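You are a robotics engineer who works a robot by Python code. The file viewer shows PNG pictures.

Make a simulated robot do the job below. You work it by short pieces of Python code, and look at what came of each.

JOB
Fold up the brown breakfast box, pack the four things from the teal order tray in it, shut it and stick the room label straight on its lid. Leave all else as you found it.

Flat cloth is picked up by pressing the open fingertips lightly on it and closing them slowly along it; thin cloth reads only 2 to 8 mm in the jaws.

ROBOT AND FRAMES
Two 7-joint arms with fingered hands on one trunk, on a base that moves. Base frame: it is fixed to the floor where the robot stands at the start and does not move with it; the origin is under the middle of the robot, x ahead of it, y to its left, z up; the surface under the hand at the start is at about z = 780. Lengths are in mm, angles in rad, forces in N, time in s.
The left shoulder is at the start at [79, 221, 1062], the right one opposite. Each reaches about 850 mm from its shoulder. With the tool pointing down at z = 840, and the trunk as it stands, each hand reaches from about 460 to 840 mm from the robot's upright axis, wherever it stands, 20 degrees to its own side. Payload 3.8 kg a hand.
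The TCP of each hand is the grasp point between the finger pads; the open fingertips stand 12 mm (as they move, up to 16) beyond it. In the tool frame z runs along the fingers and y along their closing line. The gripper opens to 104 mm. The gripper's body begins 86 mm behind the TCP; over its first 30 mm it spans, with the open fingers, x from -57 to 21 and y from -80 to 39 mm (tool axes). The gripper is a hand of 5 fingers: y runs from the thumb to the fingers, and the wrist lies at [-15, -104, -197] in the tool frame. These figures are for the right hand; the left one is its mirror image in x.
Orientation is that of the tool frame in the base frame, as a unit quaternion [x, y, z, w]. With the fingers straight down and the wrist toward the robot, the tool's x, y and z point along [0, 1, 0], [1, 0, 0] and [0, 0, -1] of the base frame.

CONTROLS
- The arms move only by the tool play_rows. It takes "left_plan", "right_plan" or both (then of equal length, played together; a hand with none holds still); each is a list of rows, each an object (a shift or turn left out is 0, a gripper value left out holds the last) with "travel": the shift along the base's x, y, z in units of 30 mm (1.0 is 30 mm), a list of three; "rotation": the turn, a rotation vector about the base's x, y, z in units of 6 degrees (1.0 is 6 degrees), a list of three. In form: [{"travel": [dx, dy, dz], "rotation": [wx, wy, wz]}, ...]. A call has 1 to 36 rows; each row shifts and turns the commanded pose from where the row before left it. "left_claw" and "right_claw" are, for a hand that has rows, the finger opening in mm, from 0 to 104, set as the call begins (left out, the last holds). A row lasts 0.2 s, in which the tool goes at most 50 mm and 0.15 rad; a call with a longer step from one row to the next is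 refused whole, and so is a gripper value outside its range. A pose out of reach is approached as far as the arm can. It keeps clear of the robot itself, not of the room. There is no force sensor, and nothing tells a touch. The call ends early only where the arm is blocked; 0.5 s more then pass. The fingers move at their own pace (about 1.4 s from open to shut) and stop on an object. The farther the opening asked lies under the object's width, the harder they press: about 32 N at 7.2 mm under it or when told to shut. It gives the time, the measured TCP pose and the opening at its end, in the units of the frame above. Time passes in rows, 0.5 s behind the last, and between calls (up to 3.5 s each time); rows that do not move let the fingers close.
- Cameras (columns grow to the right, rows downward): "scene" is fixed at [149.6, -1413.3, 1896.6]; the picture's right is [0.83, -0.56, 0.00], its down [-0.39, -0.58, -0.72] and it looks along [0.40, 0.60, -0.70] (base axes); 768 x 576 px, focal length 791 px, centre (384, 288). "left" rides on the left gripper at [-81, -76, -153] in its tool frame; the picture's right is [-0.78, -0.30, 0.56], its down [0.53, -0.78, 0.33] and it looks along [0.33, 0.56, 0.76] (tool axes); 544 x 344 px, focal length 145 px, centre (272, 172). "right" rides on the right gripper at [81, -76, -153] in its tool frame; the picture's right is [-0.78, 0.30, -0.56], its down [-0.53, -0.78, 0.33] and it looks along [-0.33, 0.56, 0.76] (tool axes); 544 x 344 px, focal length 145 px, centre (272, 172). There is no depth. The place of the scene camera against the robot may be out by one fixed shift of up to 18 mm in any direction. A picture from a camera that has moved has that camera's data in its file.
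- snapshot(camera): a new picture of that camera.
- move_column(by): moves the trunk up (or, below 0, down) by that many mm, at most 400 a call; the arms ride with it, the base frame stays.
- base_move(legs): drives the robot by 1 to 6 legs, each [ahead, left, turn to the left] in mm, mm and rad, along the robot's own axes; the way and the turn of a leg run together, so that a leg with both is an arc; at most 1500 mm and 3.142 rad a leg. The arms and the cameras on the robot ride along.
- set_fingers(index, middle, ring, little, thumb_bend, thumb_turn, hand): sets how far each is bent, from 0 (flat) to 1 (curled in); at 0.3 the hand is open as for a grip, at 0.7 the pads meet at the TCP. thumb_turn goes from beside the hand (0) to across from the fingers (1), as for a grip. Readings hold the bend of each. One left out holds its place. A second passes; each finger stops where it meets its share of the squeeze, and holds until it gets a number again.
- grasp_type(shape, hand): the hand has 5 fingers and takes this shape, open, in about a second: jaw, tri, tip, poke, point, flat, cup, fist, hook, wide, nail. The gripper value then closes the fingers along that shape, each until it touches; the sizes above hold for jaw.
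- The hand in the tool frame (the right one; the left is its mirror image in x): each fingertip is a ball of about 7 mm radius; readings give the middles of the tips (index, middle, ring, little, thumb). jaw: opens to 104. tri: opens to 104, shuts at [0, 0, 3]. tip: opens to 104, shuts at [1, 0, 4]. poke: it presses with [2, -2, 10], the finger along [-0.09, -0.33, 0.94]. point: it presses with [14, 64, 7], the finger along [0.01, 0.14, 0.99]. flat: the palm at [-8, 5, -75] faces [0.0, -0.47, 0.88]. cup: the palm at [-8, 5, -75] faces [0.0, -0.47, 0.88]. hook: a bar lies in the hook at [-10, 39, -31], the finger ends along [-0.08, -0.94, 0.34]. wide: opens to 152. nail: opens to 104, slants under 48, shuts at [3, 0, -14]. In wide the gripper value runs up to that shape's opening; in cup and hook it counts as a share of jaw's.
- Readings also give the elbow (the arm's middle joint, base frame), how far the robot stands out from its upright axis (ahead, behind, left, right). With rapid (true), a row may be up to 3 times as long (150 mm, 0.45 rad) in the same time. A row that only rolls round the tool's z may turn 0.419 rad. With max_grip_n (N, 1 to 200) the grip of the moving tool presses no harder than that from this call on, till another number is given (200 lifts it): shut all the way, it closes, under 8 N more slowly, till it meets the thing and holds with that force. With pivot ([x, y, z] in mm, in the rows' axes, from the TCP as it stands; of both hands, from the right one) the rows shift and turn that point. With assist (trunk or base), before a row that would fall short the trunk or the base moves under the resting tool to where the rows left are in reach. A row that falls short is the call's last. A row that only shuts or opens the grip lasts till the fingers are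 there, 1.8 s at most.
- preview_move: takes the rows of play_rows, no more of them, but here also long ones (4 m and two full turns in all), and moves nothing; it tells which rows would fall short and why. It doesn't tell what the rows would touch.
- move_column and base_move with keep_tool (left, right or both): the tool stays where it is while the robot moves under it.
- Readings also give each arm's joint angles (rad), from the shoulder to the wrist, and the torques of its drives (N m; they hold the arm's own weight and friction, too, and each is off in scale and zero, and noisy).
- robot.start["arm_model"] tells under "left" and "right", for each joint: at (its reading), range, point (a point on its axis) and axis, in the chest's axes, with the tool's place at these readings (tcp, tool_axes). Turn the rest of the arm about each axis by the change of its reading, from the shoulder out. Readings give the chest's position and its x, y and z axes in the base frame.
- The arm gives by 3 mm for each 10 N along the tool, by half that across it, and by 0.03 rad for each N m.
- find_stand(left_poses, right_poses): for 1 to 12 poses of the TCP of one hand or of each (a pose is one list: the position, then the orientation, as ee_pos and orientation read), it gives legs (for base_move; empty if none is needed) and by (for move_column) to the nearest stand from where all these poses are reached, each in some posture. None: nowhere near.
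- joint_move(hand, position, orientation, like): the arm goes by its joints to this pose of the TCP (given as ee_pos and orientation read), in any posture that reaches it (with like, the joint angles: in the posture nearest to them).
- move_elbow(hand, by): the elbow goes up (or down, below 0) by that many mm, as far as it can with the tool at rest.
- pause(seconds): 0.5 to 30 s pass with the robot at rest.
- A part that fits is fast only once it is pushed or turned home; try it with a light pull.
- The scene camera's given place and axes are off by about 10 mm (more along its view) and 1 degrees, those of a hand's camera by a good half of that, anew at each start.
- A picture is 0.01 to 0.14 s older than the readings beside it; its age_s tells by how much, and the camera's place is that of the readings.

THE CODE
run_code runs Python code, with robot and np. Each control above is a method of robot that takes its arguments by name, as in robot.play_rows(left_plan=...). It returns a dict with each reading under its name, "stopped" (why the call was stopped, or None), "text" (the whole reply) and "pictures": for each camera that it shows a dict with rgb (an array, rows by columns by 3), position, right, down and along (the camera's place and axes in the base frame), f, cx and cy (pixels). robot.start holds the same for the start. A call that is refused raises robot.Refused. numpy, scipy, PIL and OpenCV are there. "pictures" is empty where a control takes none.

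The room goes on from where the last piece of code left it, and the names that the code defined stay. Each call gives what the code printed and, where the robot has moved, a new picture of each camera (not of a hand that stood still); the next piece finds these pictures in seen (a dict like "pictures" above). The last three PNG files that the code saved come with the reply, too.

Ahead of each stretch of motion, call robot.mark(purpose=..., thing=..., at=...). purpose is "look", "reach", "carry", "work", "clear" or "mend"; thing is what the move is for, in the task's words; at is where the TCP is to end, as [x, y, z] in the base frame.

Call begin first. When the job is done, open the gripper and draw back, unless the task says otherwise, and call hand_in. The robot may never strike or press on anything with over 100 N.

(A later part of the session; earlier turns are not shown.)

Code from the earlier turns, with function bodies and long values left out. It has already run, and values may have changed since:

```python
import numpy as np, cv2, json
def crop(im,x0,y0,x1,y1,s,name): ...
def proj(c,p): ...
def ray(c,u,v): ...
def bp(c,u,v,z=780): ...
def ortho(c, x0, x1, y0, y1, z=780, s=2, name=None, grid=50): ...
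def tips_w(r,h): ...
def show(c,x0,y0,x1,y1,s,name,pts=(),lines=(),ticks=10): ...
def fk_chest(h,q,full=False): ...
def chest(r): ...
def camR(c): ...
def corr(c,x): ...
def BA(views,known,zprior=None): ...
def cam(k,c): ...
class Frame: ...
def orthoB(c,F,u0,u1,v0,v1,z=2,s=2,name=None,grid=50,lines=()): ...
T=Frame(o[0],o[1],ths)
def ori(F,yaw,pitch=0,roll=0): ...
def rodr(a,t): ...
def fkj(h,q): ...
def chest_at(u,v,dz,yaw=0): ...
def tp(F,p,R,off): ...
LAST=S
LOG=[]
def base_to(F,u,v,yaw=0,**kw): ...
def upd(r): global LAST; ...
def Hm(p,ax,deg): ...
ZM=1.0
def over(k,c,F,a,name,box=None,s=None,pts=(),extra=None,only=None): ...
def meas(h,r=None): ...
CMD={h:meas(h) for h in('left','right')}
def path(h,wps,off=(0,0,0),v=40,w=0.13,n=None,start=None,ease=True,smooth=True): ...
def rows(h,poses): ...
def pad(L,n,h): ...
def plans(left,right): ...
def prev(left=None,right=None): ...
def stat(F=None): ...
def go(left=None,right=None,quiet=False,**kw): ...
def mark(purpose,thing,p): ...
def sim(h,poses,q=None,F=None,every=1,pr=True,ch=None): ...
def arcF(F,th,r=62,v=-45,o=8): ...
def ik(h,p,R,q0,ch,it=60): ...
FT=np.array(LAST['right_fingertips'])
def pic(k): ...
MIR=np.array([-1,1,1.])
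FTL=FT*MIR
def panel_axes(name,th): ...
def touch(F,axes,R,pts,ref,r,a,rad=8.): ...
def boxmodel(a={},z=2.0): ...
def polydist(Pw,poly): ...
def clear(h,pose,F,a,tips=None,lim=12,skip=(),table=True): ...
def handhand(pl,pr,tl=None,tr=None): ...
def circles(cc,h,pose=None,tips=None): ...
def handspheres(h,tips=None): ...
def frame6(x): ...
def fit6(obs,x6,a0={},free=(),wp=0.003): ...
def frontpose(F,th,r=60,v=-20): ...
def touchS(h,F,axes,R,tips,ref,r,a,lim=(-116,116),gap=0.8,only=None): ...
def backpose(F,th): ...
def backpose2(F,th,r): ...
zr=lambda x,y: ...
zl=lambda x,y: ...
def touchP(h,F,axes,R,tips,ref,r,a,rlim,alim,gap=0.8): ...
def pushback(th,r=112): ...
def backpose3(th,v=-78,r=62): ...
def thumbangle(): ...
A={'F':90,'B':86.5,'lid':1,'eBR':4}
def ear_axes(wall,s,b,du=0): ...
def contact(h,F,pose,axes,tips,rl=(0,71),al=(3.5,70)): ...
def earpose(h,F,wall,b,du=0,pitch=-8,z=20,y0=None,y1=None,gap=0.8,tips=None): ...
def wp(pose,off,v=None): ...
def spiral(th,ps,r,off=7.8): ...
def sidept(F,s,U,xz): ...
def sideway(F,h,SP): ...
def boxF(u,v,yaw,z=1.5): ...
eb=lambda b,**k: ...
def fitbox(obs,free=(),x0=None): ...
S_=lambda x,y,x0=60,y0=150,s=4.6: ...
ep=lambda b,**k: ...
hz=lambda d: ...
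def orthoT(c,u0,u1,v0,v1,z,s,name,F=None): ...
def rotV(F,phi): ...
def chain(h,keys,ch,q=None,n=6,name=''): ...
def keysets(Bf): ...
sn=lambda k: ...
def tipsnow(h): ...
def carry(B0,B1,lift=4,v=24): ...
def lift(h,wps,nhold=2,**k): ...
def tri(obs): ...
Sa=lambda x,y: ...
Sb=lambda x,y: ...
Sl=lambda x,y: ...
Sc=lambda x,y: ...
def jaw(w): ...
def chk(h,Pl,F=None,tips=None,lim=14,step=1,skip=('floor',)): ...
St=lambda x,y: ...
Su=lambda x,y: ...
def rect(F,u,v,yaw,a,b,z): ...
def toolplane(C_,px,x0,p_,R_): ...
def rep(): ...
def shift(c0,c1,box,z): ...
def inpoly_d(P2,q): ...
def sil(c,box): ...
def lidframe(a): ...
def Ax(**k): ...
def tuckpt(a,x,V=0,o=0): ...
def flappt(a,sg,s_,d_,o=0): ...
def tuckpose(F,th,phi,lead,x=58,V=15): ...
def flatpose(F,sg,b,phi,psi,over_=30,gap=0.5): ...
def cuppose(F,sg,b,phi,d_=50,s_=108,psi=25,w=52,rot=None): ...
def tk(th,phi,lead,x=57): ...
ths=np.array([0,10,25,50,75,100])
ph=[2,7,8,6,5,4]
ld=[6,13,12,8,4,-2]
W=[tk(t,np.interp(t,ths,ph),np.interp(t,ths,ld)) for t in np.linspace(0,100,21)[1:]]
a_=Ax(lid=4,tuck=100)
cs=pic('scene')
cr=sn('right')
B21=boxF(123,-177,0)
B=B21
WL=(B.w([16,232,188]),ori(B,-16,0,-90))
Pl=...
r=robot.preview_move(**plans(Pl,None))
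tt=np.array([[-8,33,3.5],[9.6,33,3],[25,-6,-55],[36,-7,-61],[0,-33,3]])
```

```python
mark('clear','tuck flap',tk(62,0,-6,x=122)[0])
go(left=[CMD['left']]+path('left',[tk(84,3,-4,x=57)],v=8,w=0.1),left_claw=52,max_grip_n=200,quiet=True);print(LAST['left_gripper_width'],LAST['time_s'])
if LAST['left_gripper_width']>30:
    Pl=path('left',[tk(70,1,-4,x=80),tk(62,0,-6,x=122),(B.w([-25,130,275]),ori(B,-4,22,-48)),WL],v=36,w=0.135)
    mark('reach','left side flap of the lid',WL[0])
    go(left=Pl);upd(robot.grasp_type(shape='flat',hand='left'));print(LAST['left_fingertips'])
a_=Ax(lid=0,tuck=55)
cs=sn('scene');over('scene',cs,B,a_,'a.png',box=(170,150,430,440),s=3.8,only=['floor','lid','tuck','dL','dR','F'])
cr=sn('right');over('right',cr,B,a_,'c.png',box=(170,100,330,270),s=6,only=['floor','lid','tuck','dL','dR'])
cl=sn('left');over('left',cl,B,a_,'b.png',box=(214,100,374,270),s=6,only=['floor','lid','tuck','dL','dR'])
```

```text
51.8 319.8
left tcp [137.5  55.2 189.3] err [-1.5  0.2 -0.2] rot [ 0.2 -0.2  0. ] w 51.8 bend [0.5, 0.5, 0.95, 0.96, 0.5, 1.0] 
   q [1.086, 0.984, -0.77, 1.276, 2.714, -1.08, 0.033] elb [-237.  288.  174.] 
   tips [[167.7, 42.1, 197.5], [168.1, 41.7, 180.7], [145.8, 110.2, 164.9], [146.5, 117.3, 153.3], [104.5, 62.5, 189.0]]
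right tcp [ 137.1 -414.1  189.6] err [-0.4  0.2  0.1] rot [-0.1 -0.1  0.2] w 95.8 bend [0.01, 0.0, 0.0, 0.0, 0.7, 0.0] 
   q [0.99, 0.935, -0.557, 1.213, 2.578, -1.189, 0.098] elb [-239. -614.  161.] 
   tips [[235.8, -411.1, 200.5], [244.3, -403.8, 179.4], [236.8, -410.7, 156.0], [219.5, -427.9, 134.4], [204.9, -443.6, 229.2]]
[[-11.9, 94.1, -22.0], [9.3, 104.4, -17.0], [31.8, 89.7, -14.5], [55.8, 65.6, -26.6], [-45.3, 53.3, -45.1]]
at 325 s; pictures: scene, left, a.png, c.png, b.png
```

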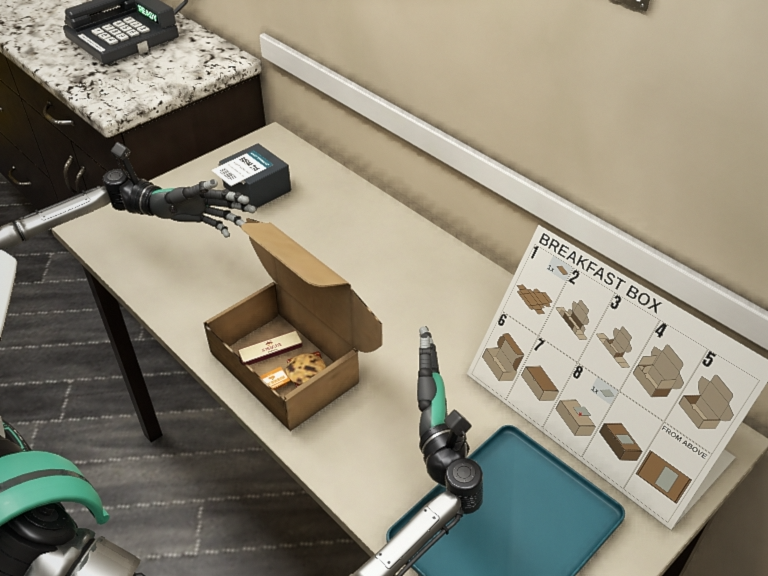

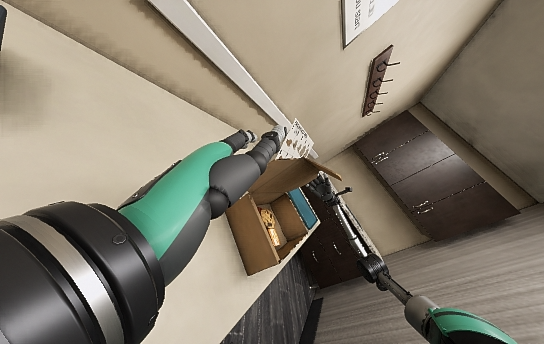

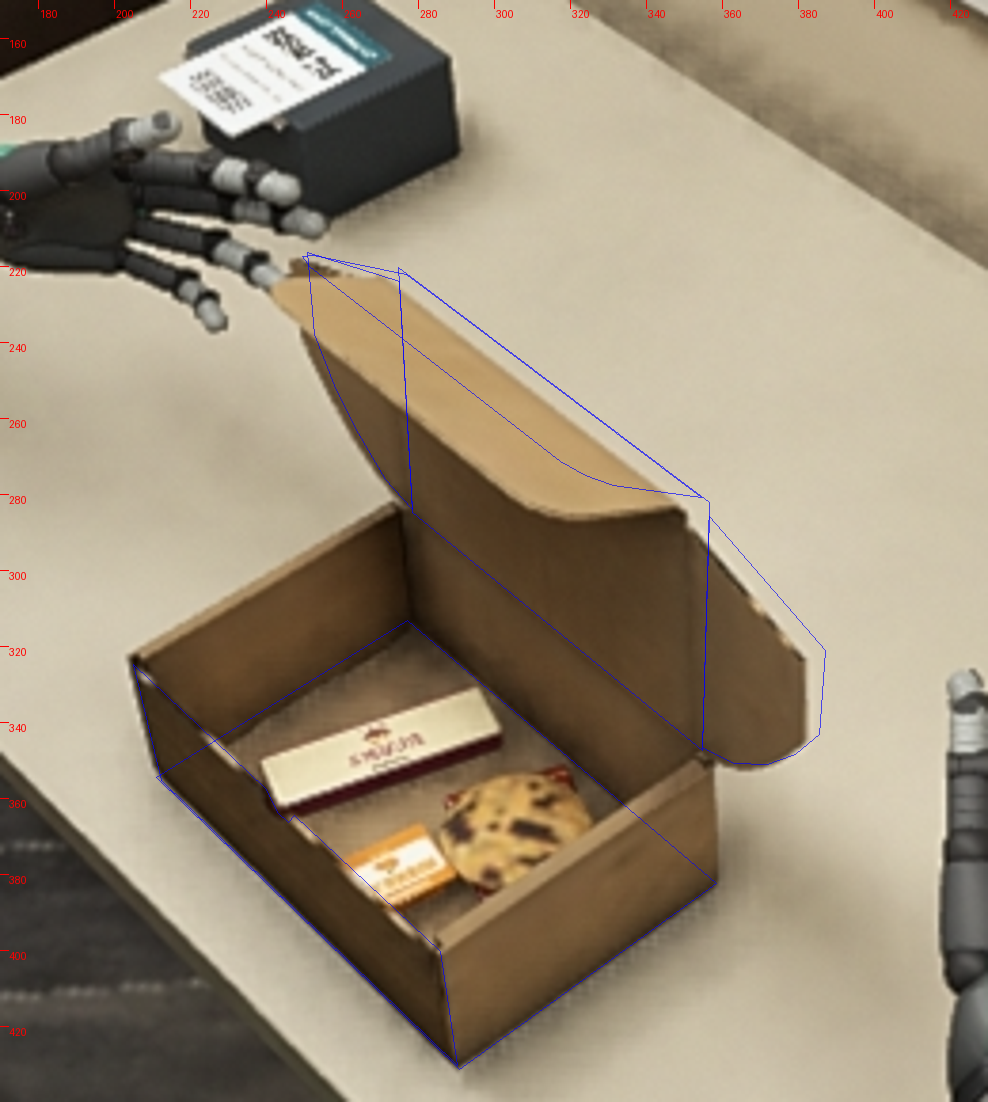

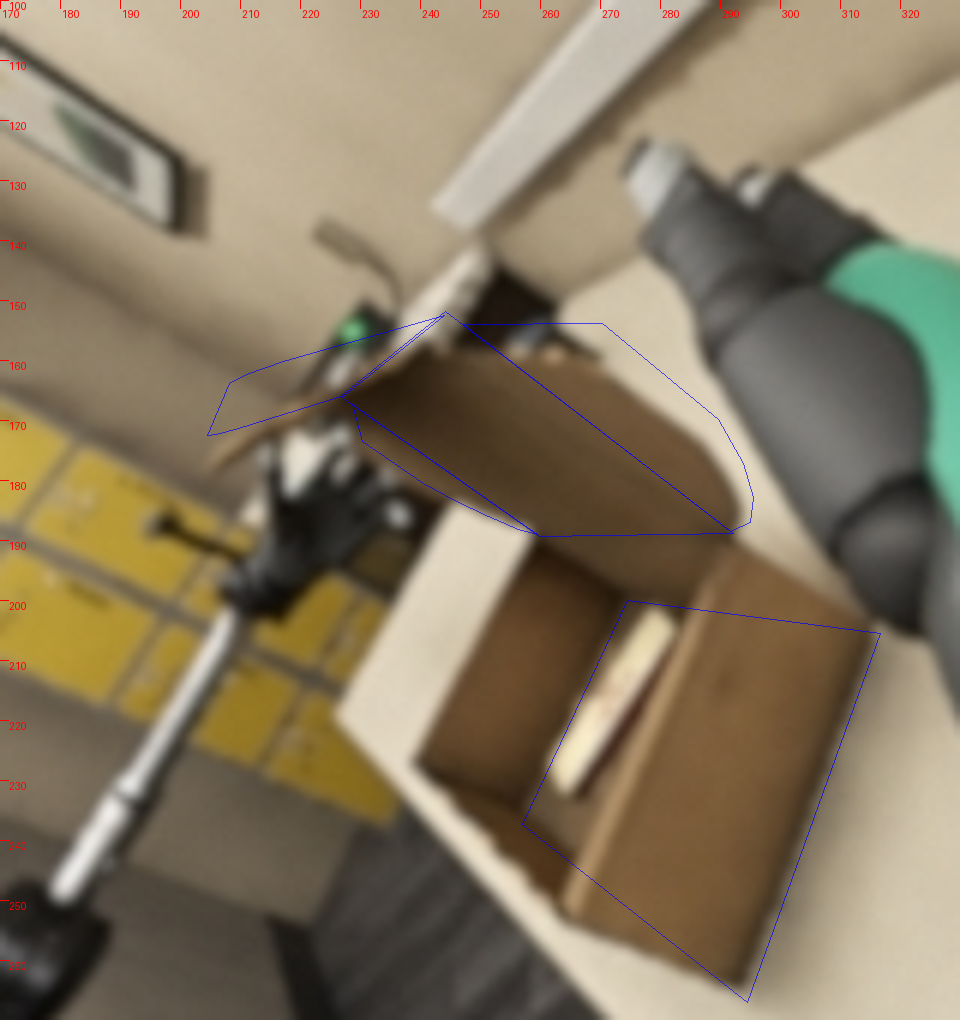

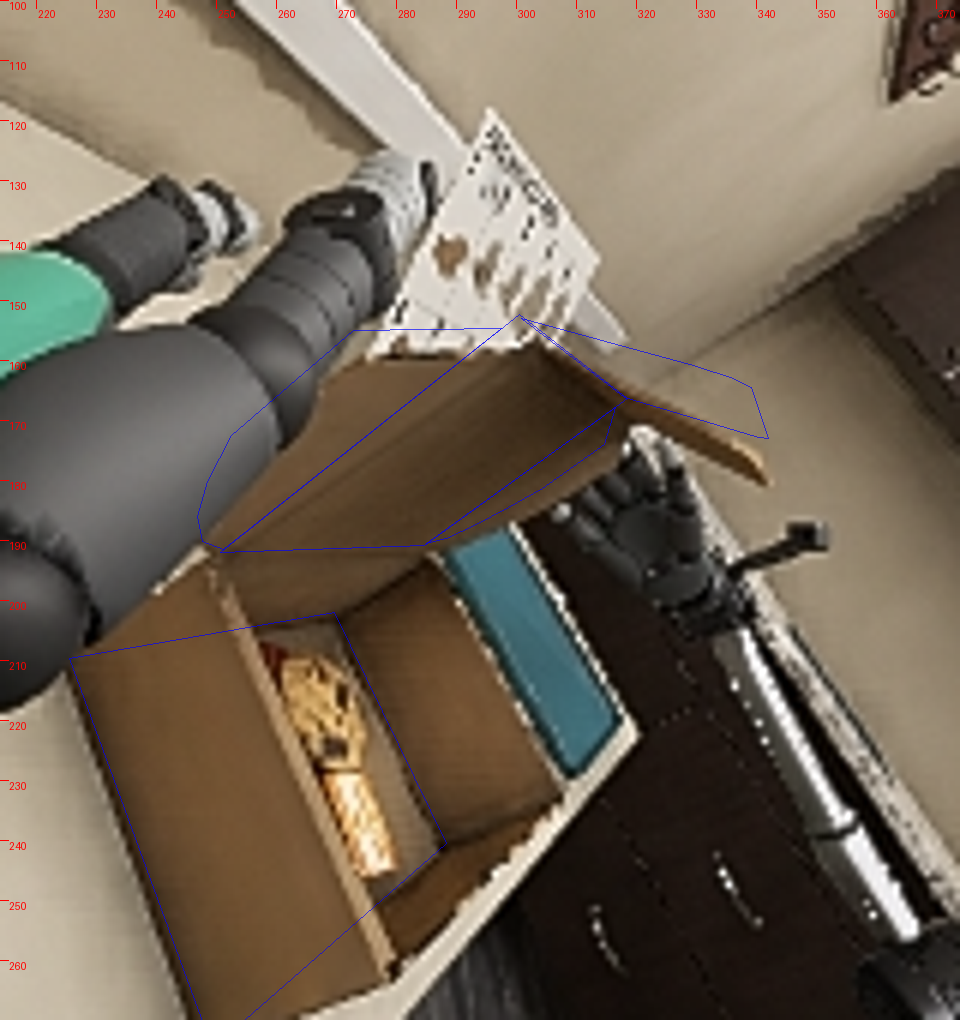

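```python
A['B']=87.0;A['lid']=5;A['tuck']=60
over('scene',cs,B,A,'a.png',box=(170,190,430,440),s=4.2,only=['floor','lid','tuck','dL','dR','F'])
over('left',cl,B,A,'b.png',box=(214,130,374,270),s=6,only=['floor','lid','tuck','dL','dR'])
bs=[0,3,10,20,32,45,60,76,92];phs=[5,9,10,10,9,9,8,8,7];ps=[4,-2,-10,-17,-22,-25,-27,-29,-30];ov=[26,26,28,30,30,30,28,26,24]
SQ={}
for sg,h in((1,'left'),(-1,'right')):
    m=MIR if sg>0 else np.ones(3)
    W=[flatpose(B,sg,b,f,p_,o) for b,f,p_,o in zip(bs,phs,ps,ov)]
    if sg<0:
      for b,f,w_ in zip(bs,phs,W): print(b,B.l(w_[0]).round(),clear(h,w_,B,Ax(lid=f,dL=b,dR=b),FT*m,lim=8,table=False))
    pre=(W[0][0]+B.R@[12,sg*14,0],W[0][1])
    SQ[h]=(pre,W)
n=22
Pl=path('left',[SQ['left'][0]]+[w_+(9,) for w_ in SQ['left'][1][:3]]+SQ['left'][1][3:],v=16,w=0.08)
Pr=path('right',[SQ['right'][0]]+[w_+(9,) for w_ in SQ['right'][1][:3]]+SQ['right'][1][3:],v=16,w=0.08)
print(len(Pl),len(Pr),handhand(Pl[-1],Pr[-1],FTL,FT));prev(Pl,Pr)
q,e=sim('left',Pl,every=4);q,e=sim('right',Pr,every=4)
```

```text
0 [  -9. -164.  187.] idx/dR:1 idxT/dR:1 ring/dR:3 ringT/dR:4 mid/dR:4
3 [ -16. -154.  186.] idx/dR:1 ring/dR:3 ringT/dR:3 idxT/dR:3 mid/dR:5
10 [ -19. -141.  185.] idx/dR:1 ring/dR:2 ringT/dR:6 mid/dR:7 idxT/dR:7
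20 [ -22. -126.  183.] idx/dR:0 ring/dR:1 mid/dR:4 ringT/dR:8
32 [ -29. -113.  182.] idx/dR:1 ring/dR:1 mid/dR:4 idxT/dR:8
45 [-38. -99. 181.] idx/dR:1 ring/dR:1 mid/dR:4 idxT/dR:6 ringT/dR:7
60 [-48. -84. 181.] idx/dR:0 idxT/dR:3 ring/dR:3 mid/dR:6 ringT/dR:6
76 [-55. -65. 180.] idxT/dR:1 idx/dR:1 ringT/dR:4 ring/dR:4 midT/dR:7 mid/dR:7
92 [-56. -48. 181.] idxT/dR:1 midT/dR:4 idx/dR:5 ringT/dR:5
17 18 th/th:189
every row is in reach
left fingertips at the last pose, as now bent (base frame): [[506.0, -434.0, 975.0], [517.0, -431.0, 953.0], [506.0, -442.0, 931.0], [481.0, -447.0, 907.0], [460.0, -442.0, 1008.0]]
right fingertips at the last pose, as now bent (base frame): [[543.0, -662.0, 974.0], [554.0, -662.0, 952.0], [544.0, -662.0, 930.0], [520.0, -666.0, 908.0], [499.0, -669.0, 1003.0]]
1 0.0 [ 1.04  0.99 -0.73  1.34  2.69 -1.01  0.05] mg 0.17 j 5 elb [-243.  289.  171.] wr [ 85. 262. 174.]
5 0.0 [ 0.79  1.06 -0.57  1.72  2.58 -0.6   0.16] mg 0.28 j 5 elb [-282.  302.  157.] wr [ 30. 198. 173.]
9 0.0 [ 0.64  1.15 -0.56  2.02  2.4  -0.15  0.34] mg 0.46 j 5 elb [-310.  316.  167.] wr [-29. 144. 171.]
13 0.0 [ 1.11  1.23 -1.21  2.29  2.62  0.55  0.17] mg 0.22 j 4 elb [-284.  322.  208.] wr [-94.  56. 167.]
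17 0.0 [ 1.14  1.05 -1.3   2.37  2.69  0.87 -0.01] mg 0.15 j 4 elb [-246.  294.  179.] wr [-122.  -11.  168.]
1 0.0 [ 0.94  0.94 -0.52  1.29  2.56 -1.12  0.12] mg 0.3 j 5 elb [-244. -614.  155.] wr [  84. -621.  174.]
5 0.0 [ 0.67  0.99 -0.38  1.67  2.45 -0.71  0.23] mg 0.41 j 5 elb [-287. -626.  138.] wr [  33. -555.  173.]
9 0.0 [ 0.47  1.06 -0.3   1.95  2.3  -0.37  0.39] mg 0.56 j 4 elb [-321. -638.  141.] wr [ -19. -510.  172.]
13 0.0 [ 0.99  1.32 -1.07  2.25  2.5   0.39  0.33] mg 0.27 j 4 elb [-305. -664.  218.] wr [ -81. -428.  168.]
17 0.0 [ 1.05  1.17 -1.2   2.39  2.66  0.77  0.04] mg 0.13 j 4 elb [-272. -644.  190.] wr [-121. -352.  167.]
18 0.0 [ 1.06  1.13 -1.21  2.39  2.67  0.8   0.02] mg 0.13 j 4 elb [-265. -639.  185.] wr [-122. -343.  168.]
at 325 s; pictures: scene, a.png, b.png
```

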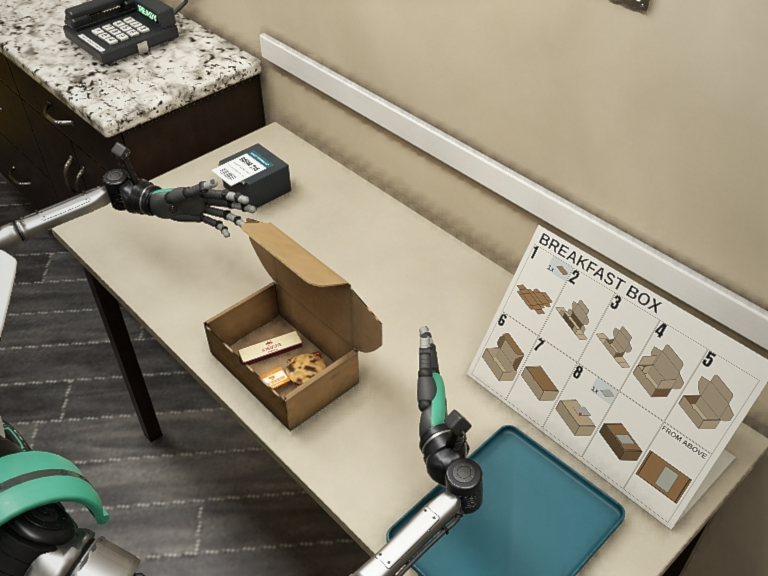

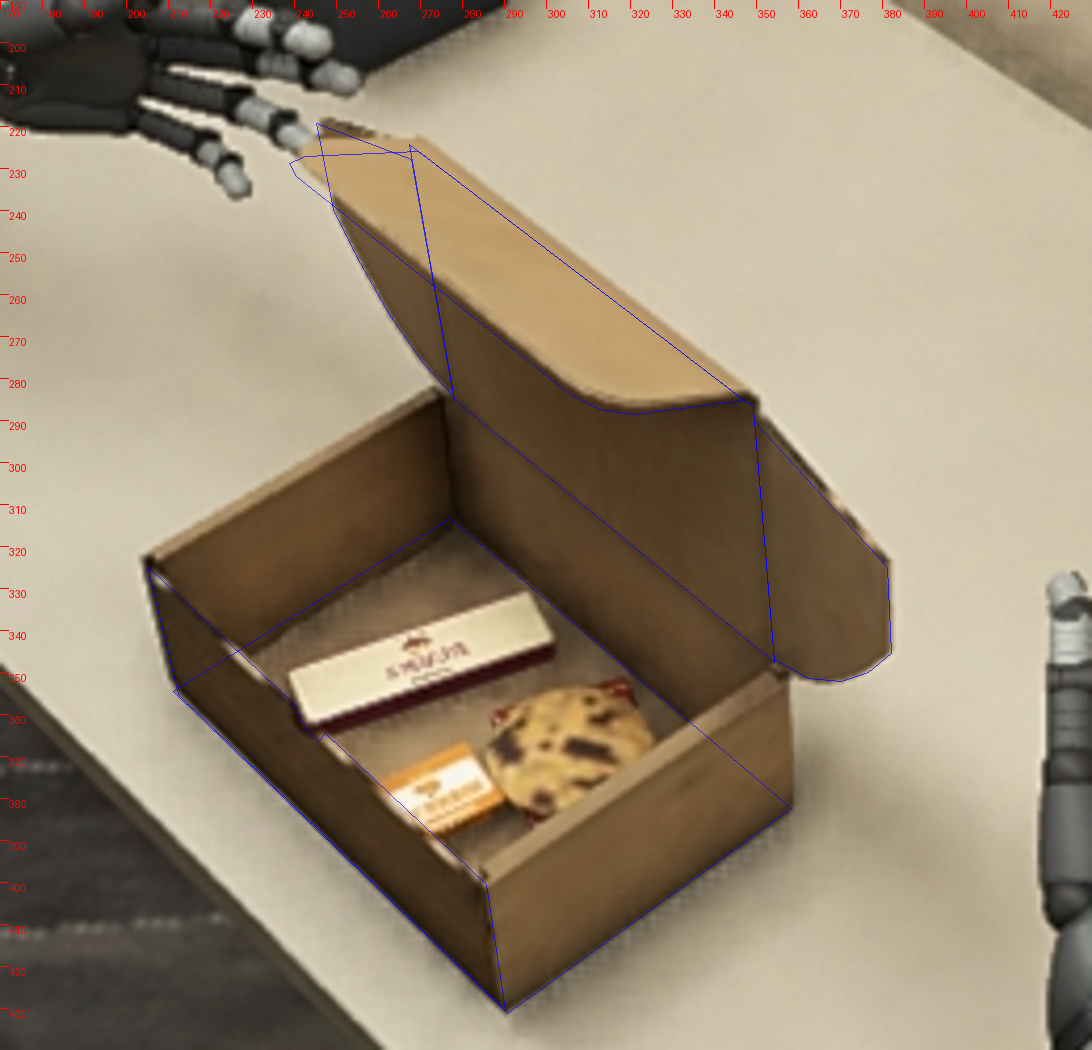

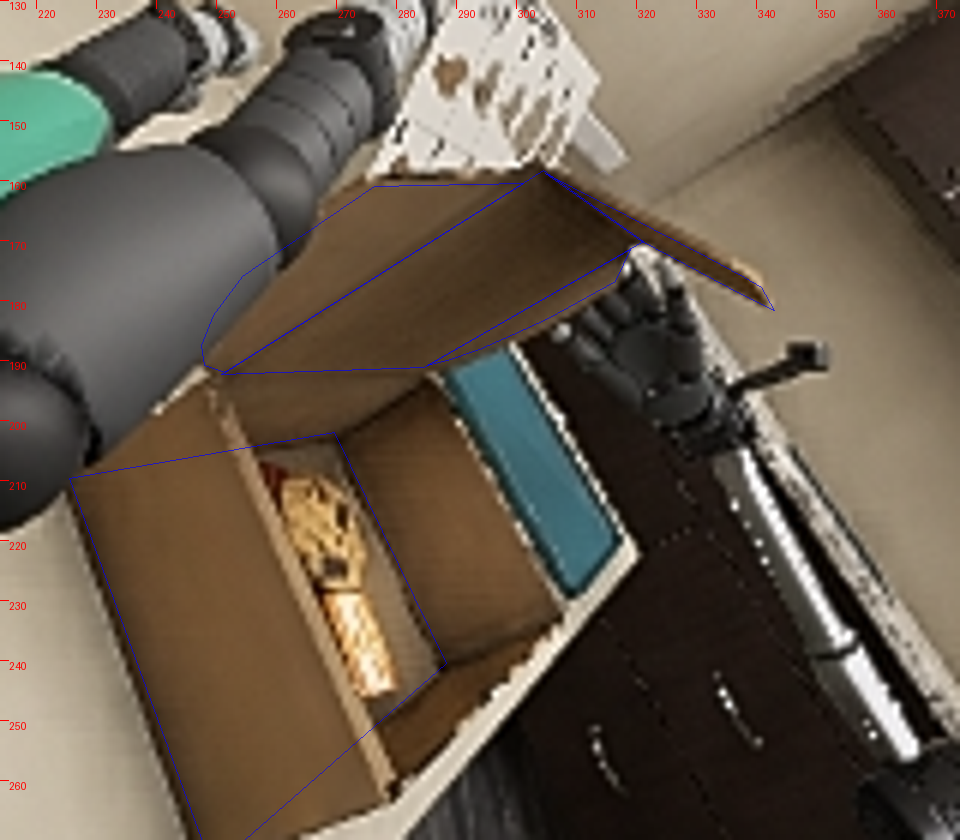

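```python
A['lid']=4.5
ov=[34,34,36,38,38,36,32,30,28]
for sg,h in((1,'left'),(-1,'right')):
    W=[flatpose(B,sg,b,f,p_,o) for b,f,p_,o in zip(bs,phs,ps,ov)];SQ[h]=((W[0][0]+B.R@[10,sg*14,0],W[0][1]),W)
mk=lambda h:path(h,[SQ[h][0]]+[w_+(9,) for w_ in SQ[h][1][:3]]+SQ[h][1][3:5],v=20,w=0.08,n=12)
Pl,Pr=mk('left'),mk('right');print(len(Pl),len(Pr))
r=robot.preview_move(**plans(Pl,Pr));print(r['text'][:60])
def views(a_,F=None):
    F=F or B;global cs,cl,cr
    cs,cl,cr=sn('scene'),sn('left'),sn('right');only=['floor','lid','tuck','dL','dR','F']
    over('scene',cs,F,a_,'a.png',box=(170,190,430,440),s=4.2,only=only)
    over('left',cl,F,a_,'b.png',box=(170,80,400,300),s=4.4,only=only)
    over('right',cr,F,a_,'c.png',box=(144,80,374,300),s=4.4,only=only)
if r['text'].startswith('every'):
    mark('work','crease both side flaps of the lid',SQ['right'][1][-1][0])
    go(Pl,Pr);views(Ax(lid=9,dL=32,dR=32))
```

```text
12 12
every row is in reach
left fingertips at the last pose, as n
left tcp [101.1 -61.3 184.4] err [-0.7  4.1  0.6] rot [ 0.  -0.3  1.3] w 0.0 bend [0.0, 0.0, 0.0, 0.01, 0.71, 0.0] 
   q [1.096, 1.251, -1.162, 2.218, 2.58, 0.428, 0.236] elb [-288.  323.  206.] 
   tips [[181.2, 2.5, 197.1], [191.4, -1.0, 173.9], [182.5, 1.9, 151.6], [155.8, 2.5, 129.3], [134.1, 3.7, 224.4]]
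right tcp [ 101.3 -294.6  183.3] err [-0.6 -6.1 -0.5] rot [-0.2 -0.4 -1.3] w 0.0 bend [0.0, 0.0, 0.0, 0.0, 0.7, 0.0] 
   q [0.948, 1.306, -1.007, 2.206, 2.499, 0.358, 0.318] elb [-303. -663.  213.] 
   tips [[181.4, -357.8, 195.9], [190.7, -354.7, 173.7], [182.9, -358.5, 150.7], [156.9, -357.5, 128.7], [134.8, -360.2, 223.3]]
at 328 s; pictures: scene, right, left, a.png, b.png, c.png
```

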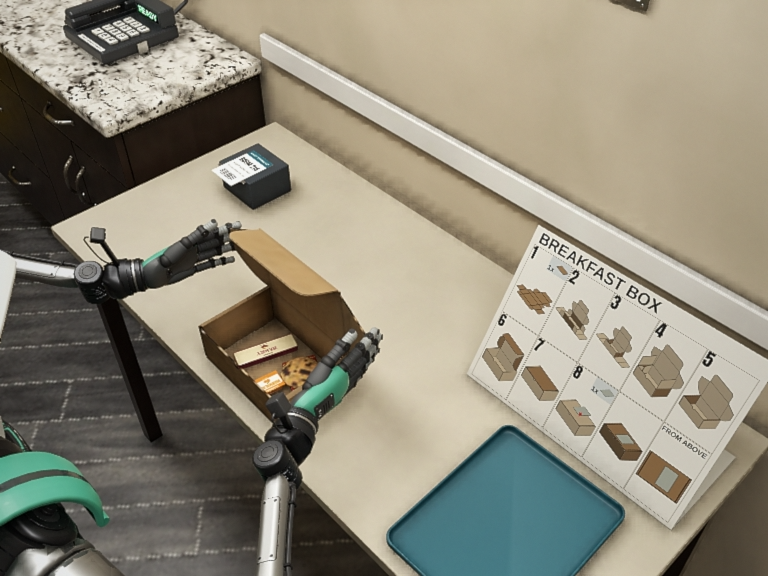

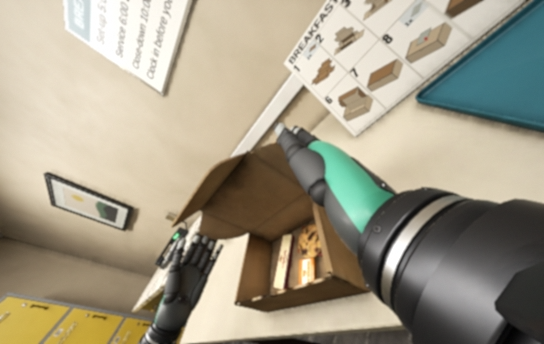

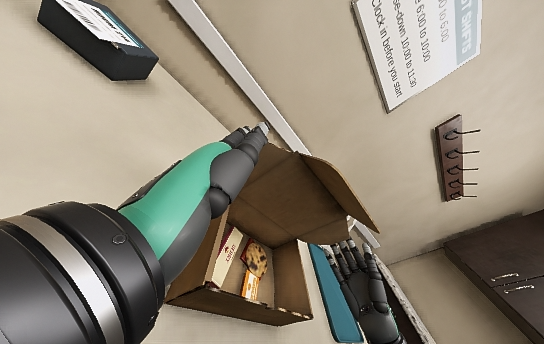

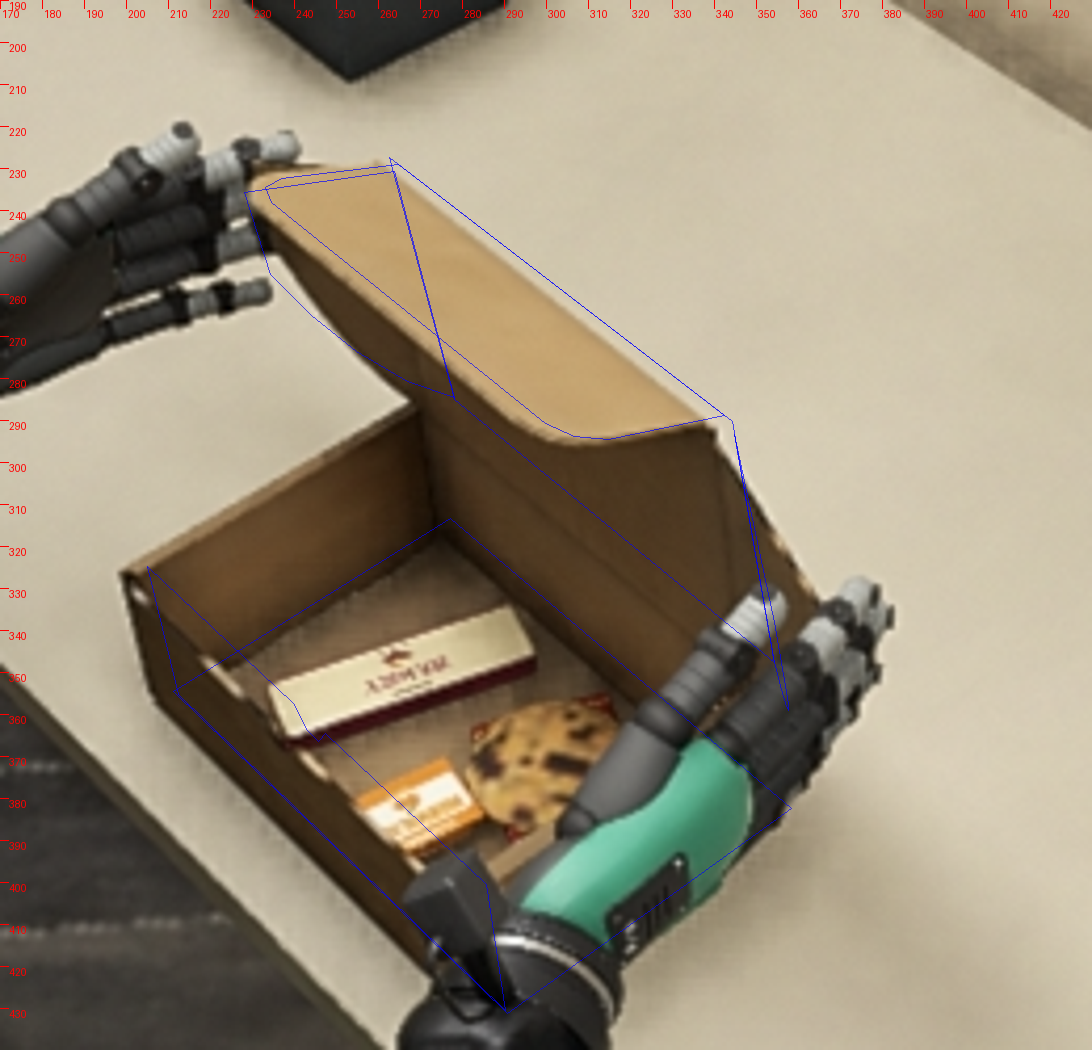

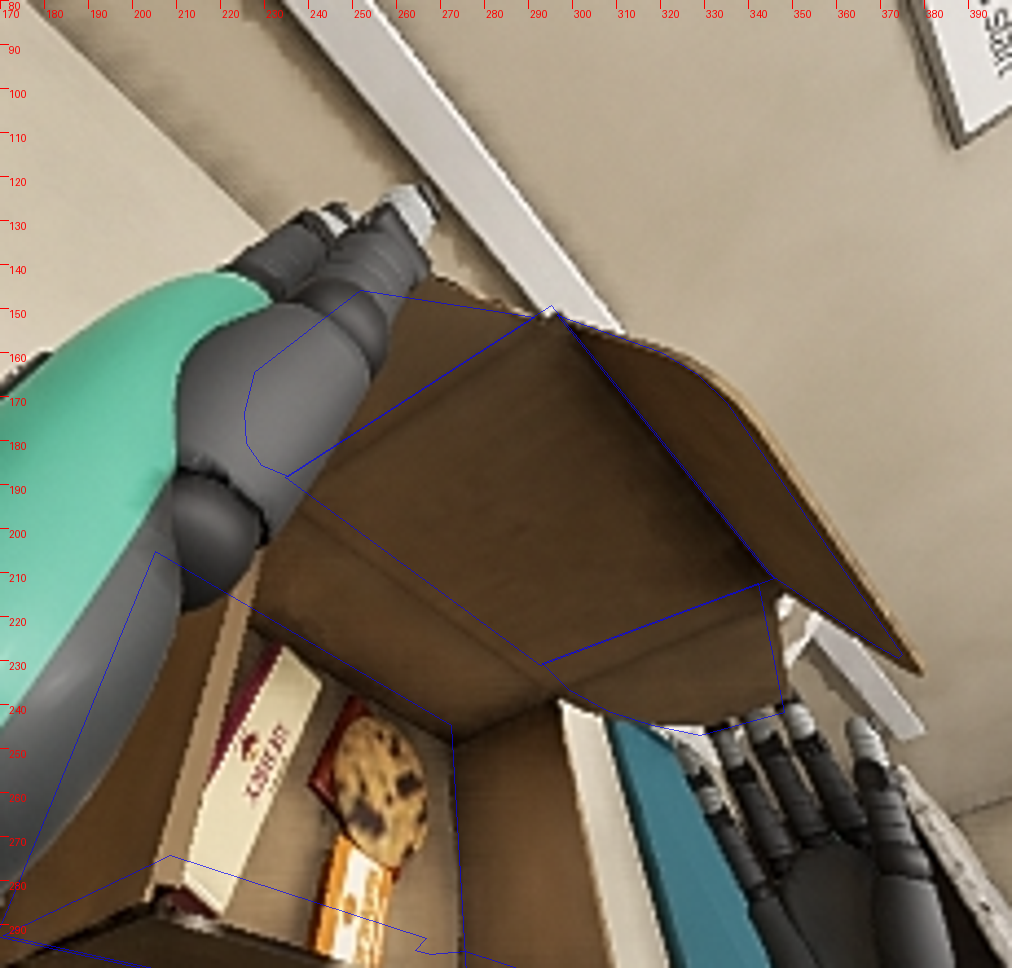

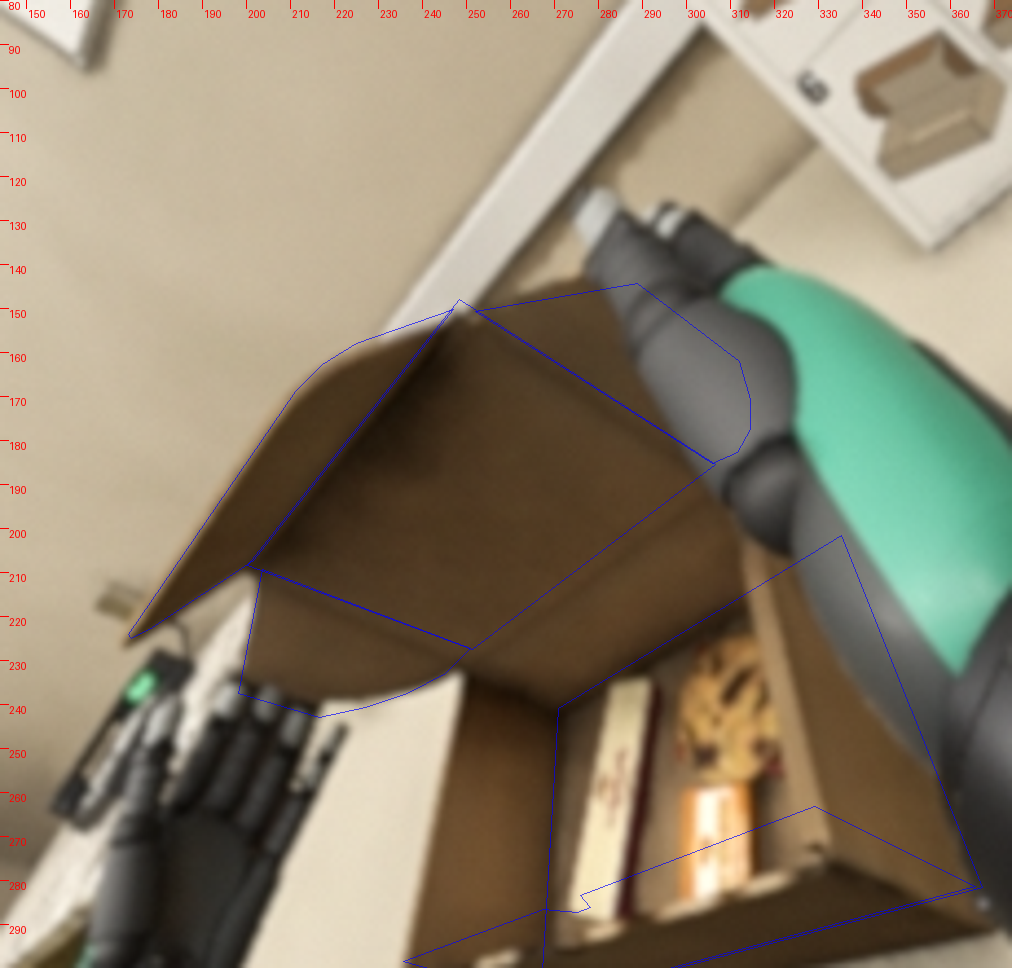

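```python
for r in LOG[-3:]: print(r['time_s'],r['left_joint torques'],r['right_joint torques'])
def wrench(h,r1,r0=None):
    q=np.array(r1[h+'_joint angles']);pe,Re,J,pts=fkj(h,q);return J
show(cam('scene',cs),190,210,400,420,5.4,'a.png')
show(cam('left',cl),220,130,390,280,6.5,'b.png')
show(cam('right',cr),160,130,330,280,6.5,'c.png')
```

```text
324.1 [16.3, 5.25, 3.15, 2.92, 0.66, 0.0, -0.15] [13.65, 5.73, 6.96, 4.0, 0.98, 0.33, 0.02]
325.0 [15.89, 5.7, 3.76, 3.23, 0.66, 0.05, -0.3] [13.82, 5.86, 6.9, 3.61, 0.97, 0.28, -0.03]
327.9 [10.58, 2.25, 2.95, 5.93, -0.75, -1.7, -0.28] [9.91, 1.71, 6.32, 5.88, -0.63, -1.09, -0.08]
at 328 s; pictures: a.png, b.png, c.png
```

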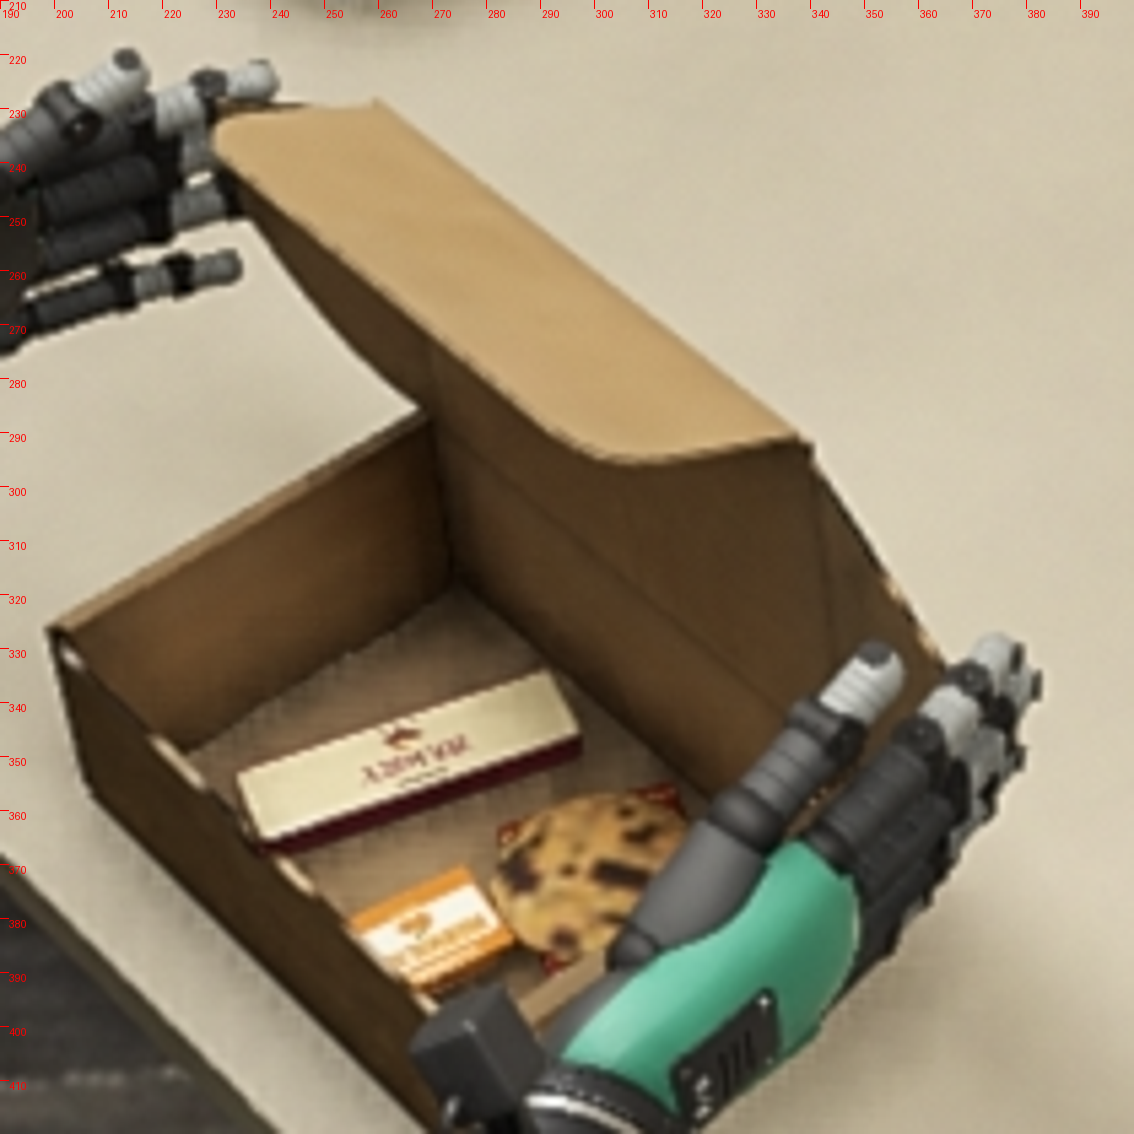

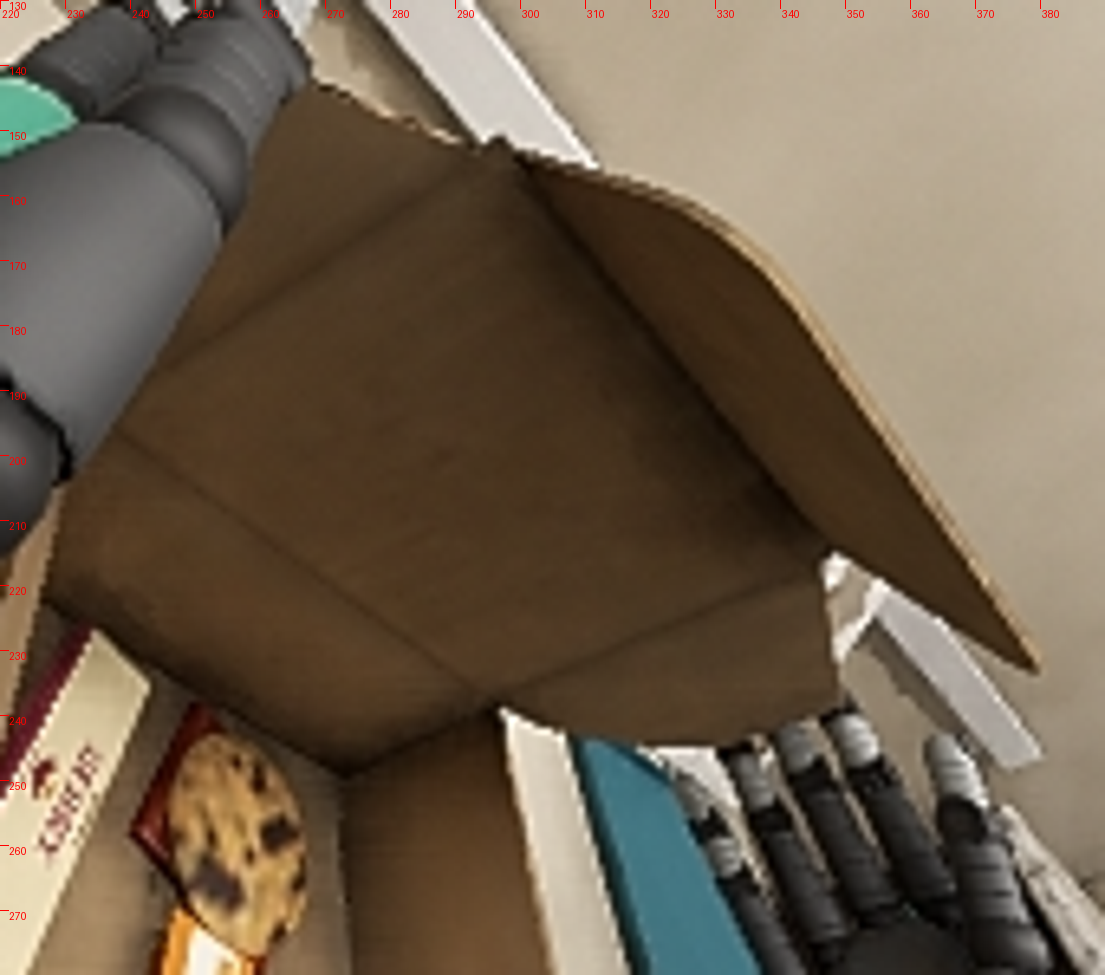

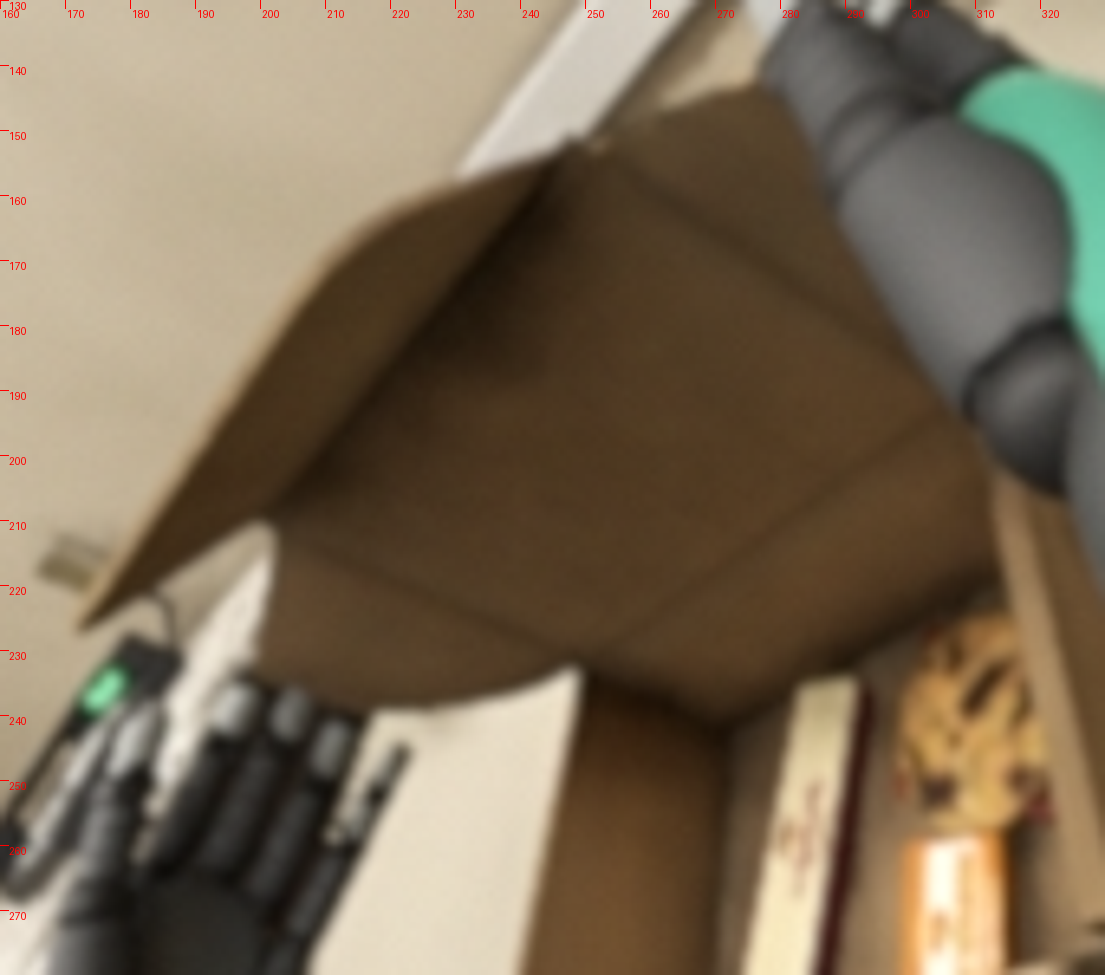

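```python
def fitc(obs,free,a0=None,x0=None):
    """obs: (camera dict (calibrated), panel, vertex index, (px,py))"""
    from scipy.optimize import least_squares
    a0=dict(a0 or A);c=T.l(B.o);x=np.array((x0 or [c[0],c[1],np.degrees(B.th-T.th)])+[a0.get(k,0.) for k in free],float)
    def mkm(x): return boxF(*x[:3]),{**a0,**dict(zip(free,x[3:]))}
    def res(x):
        F,a=mkm(x);m=boxmodel(a,z=ZM);out=[]
        for C,n,i,q in obs:
            if isinstance(i,tuple):
                p1,p2=proj(C,F.w(m[n][list(i)]));d=(p2-p1)/np.linalg.norm(p2-p1);e=np.array(q)-p1;out+=[d[0]*e[1]-d[1]*e[0],0]
            else: out+=list(proj(C,F.w(m[n][i]))-q)
        return np.array(out)
    s=least_squares(res,x,loss='soft_l1',f_scale=1.0);F,a=mkm(s.x)
    print('u v yaw',s.x[:3].round(1),{k:round(a[k],1) for k in free},'res',np.linalg.norm(res(s.x).reshape(-1,2),axis=1).round(1))
    return F,a
Cs_,Cl_,Cr_=cam('scene',cs),cam('left',cl),cam('right',cr)
s_=lambda x,y:(190+x/5.4,210+y/5.4);l_=lambda x,y:(220+x/6.5,130+y/6.5);r_=lambda x,y:(160+x/6.5,130+y/6.5)
obs=[(Cs_,'floor',0,s_(88,792)),(Cs_,'floor',(0,3),s_(400,1100)),(Cs_,'OL',1,s_(48,630)),(Cs_,'lid',1,s_(378,100)),(Cs_,'lid',2,s_(812,443)),
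 (Cl_,'lid',1,l_(497,140)),(Cl_,'lid',2,l_(826,555)),(Cl_,'lid',3,l_(492,700)),(Cl_,'dR',5,l_(838,695)),(Cl_,'dR',4,l_(720,745)),(Cl_,'dL',(5,6),l_(318,82)),(Cl_,'tuck',(3,4),l_(950,530)),
 (Cr_,'lid',2,r_(570,135)),(Cr_,'lid',1,r_(270,522)),(Cr_,'lid',0,r_(588,662)),(Cr_,'dL',5,r_(255,672)),(Cr_,'dL',4,r_(380,708)),(Cr_,'dR',(5,6),r_(755,82)),(Cr_,'tuck',(3,4),r_(200,445))]
B22,A22=fitc(obs,['B','lid','dL','dR','tuck'],Ax(dL=10,dR=10))
views(A22,B22)
```

```text
u v yaw [ 112.5 -176.3   -0.9] {'B': np.float64(91.2), 'lid': np.float64(1.7), 'dL': np.float64(11.8), 'dR': np.float64(10.8), 'tuck': np.float64(63.0)} res [0.5 0.6 0.4 0.1 0.9 0.7 1.3 1.7 1.  0.2 0.2 1.3 0.9 2.7 0.3 1.3 2.9 1.3 1.3]
at 328 s; pictures: a.png, b.png, c.png
```

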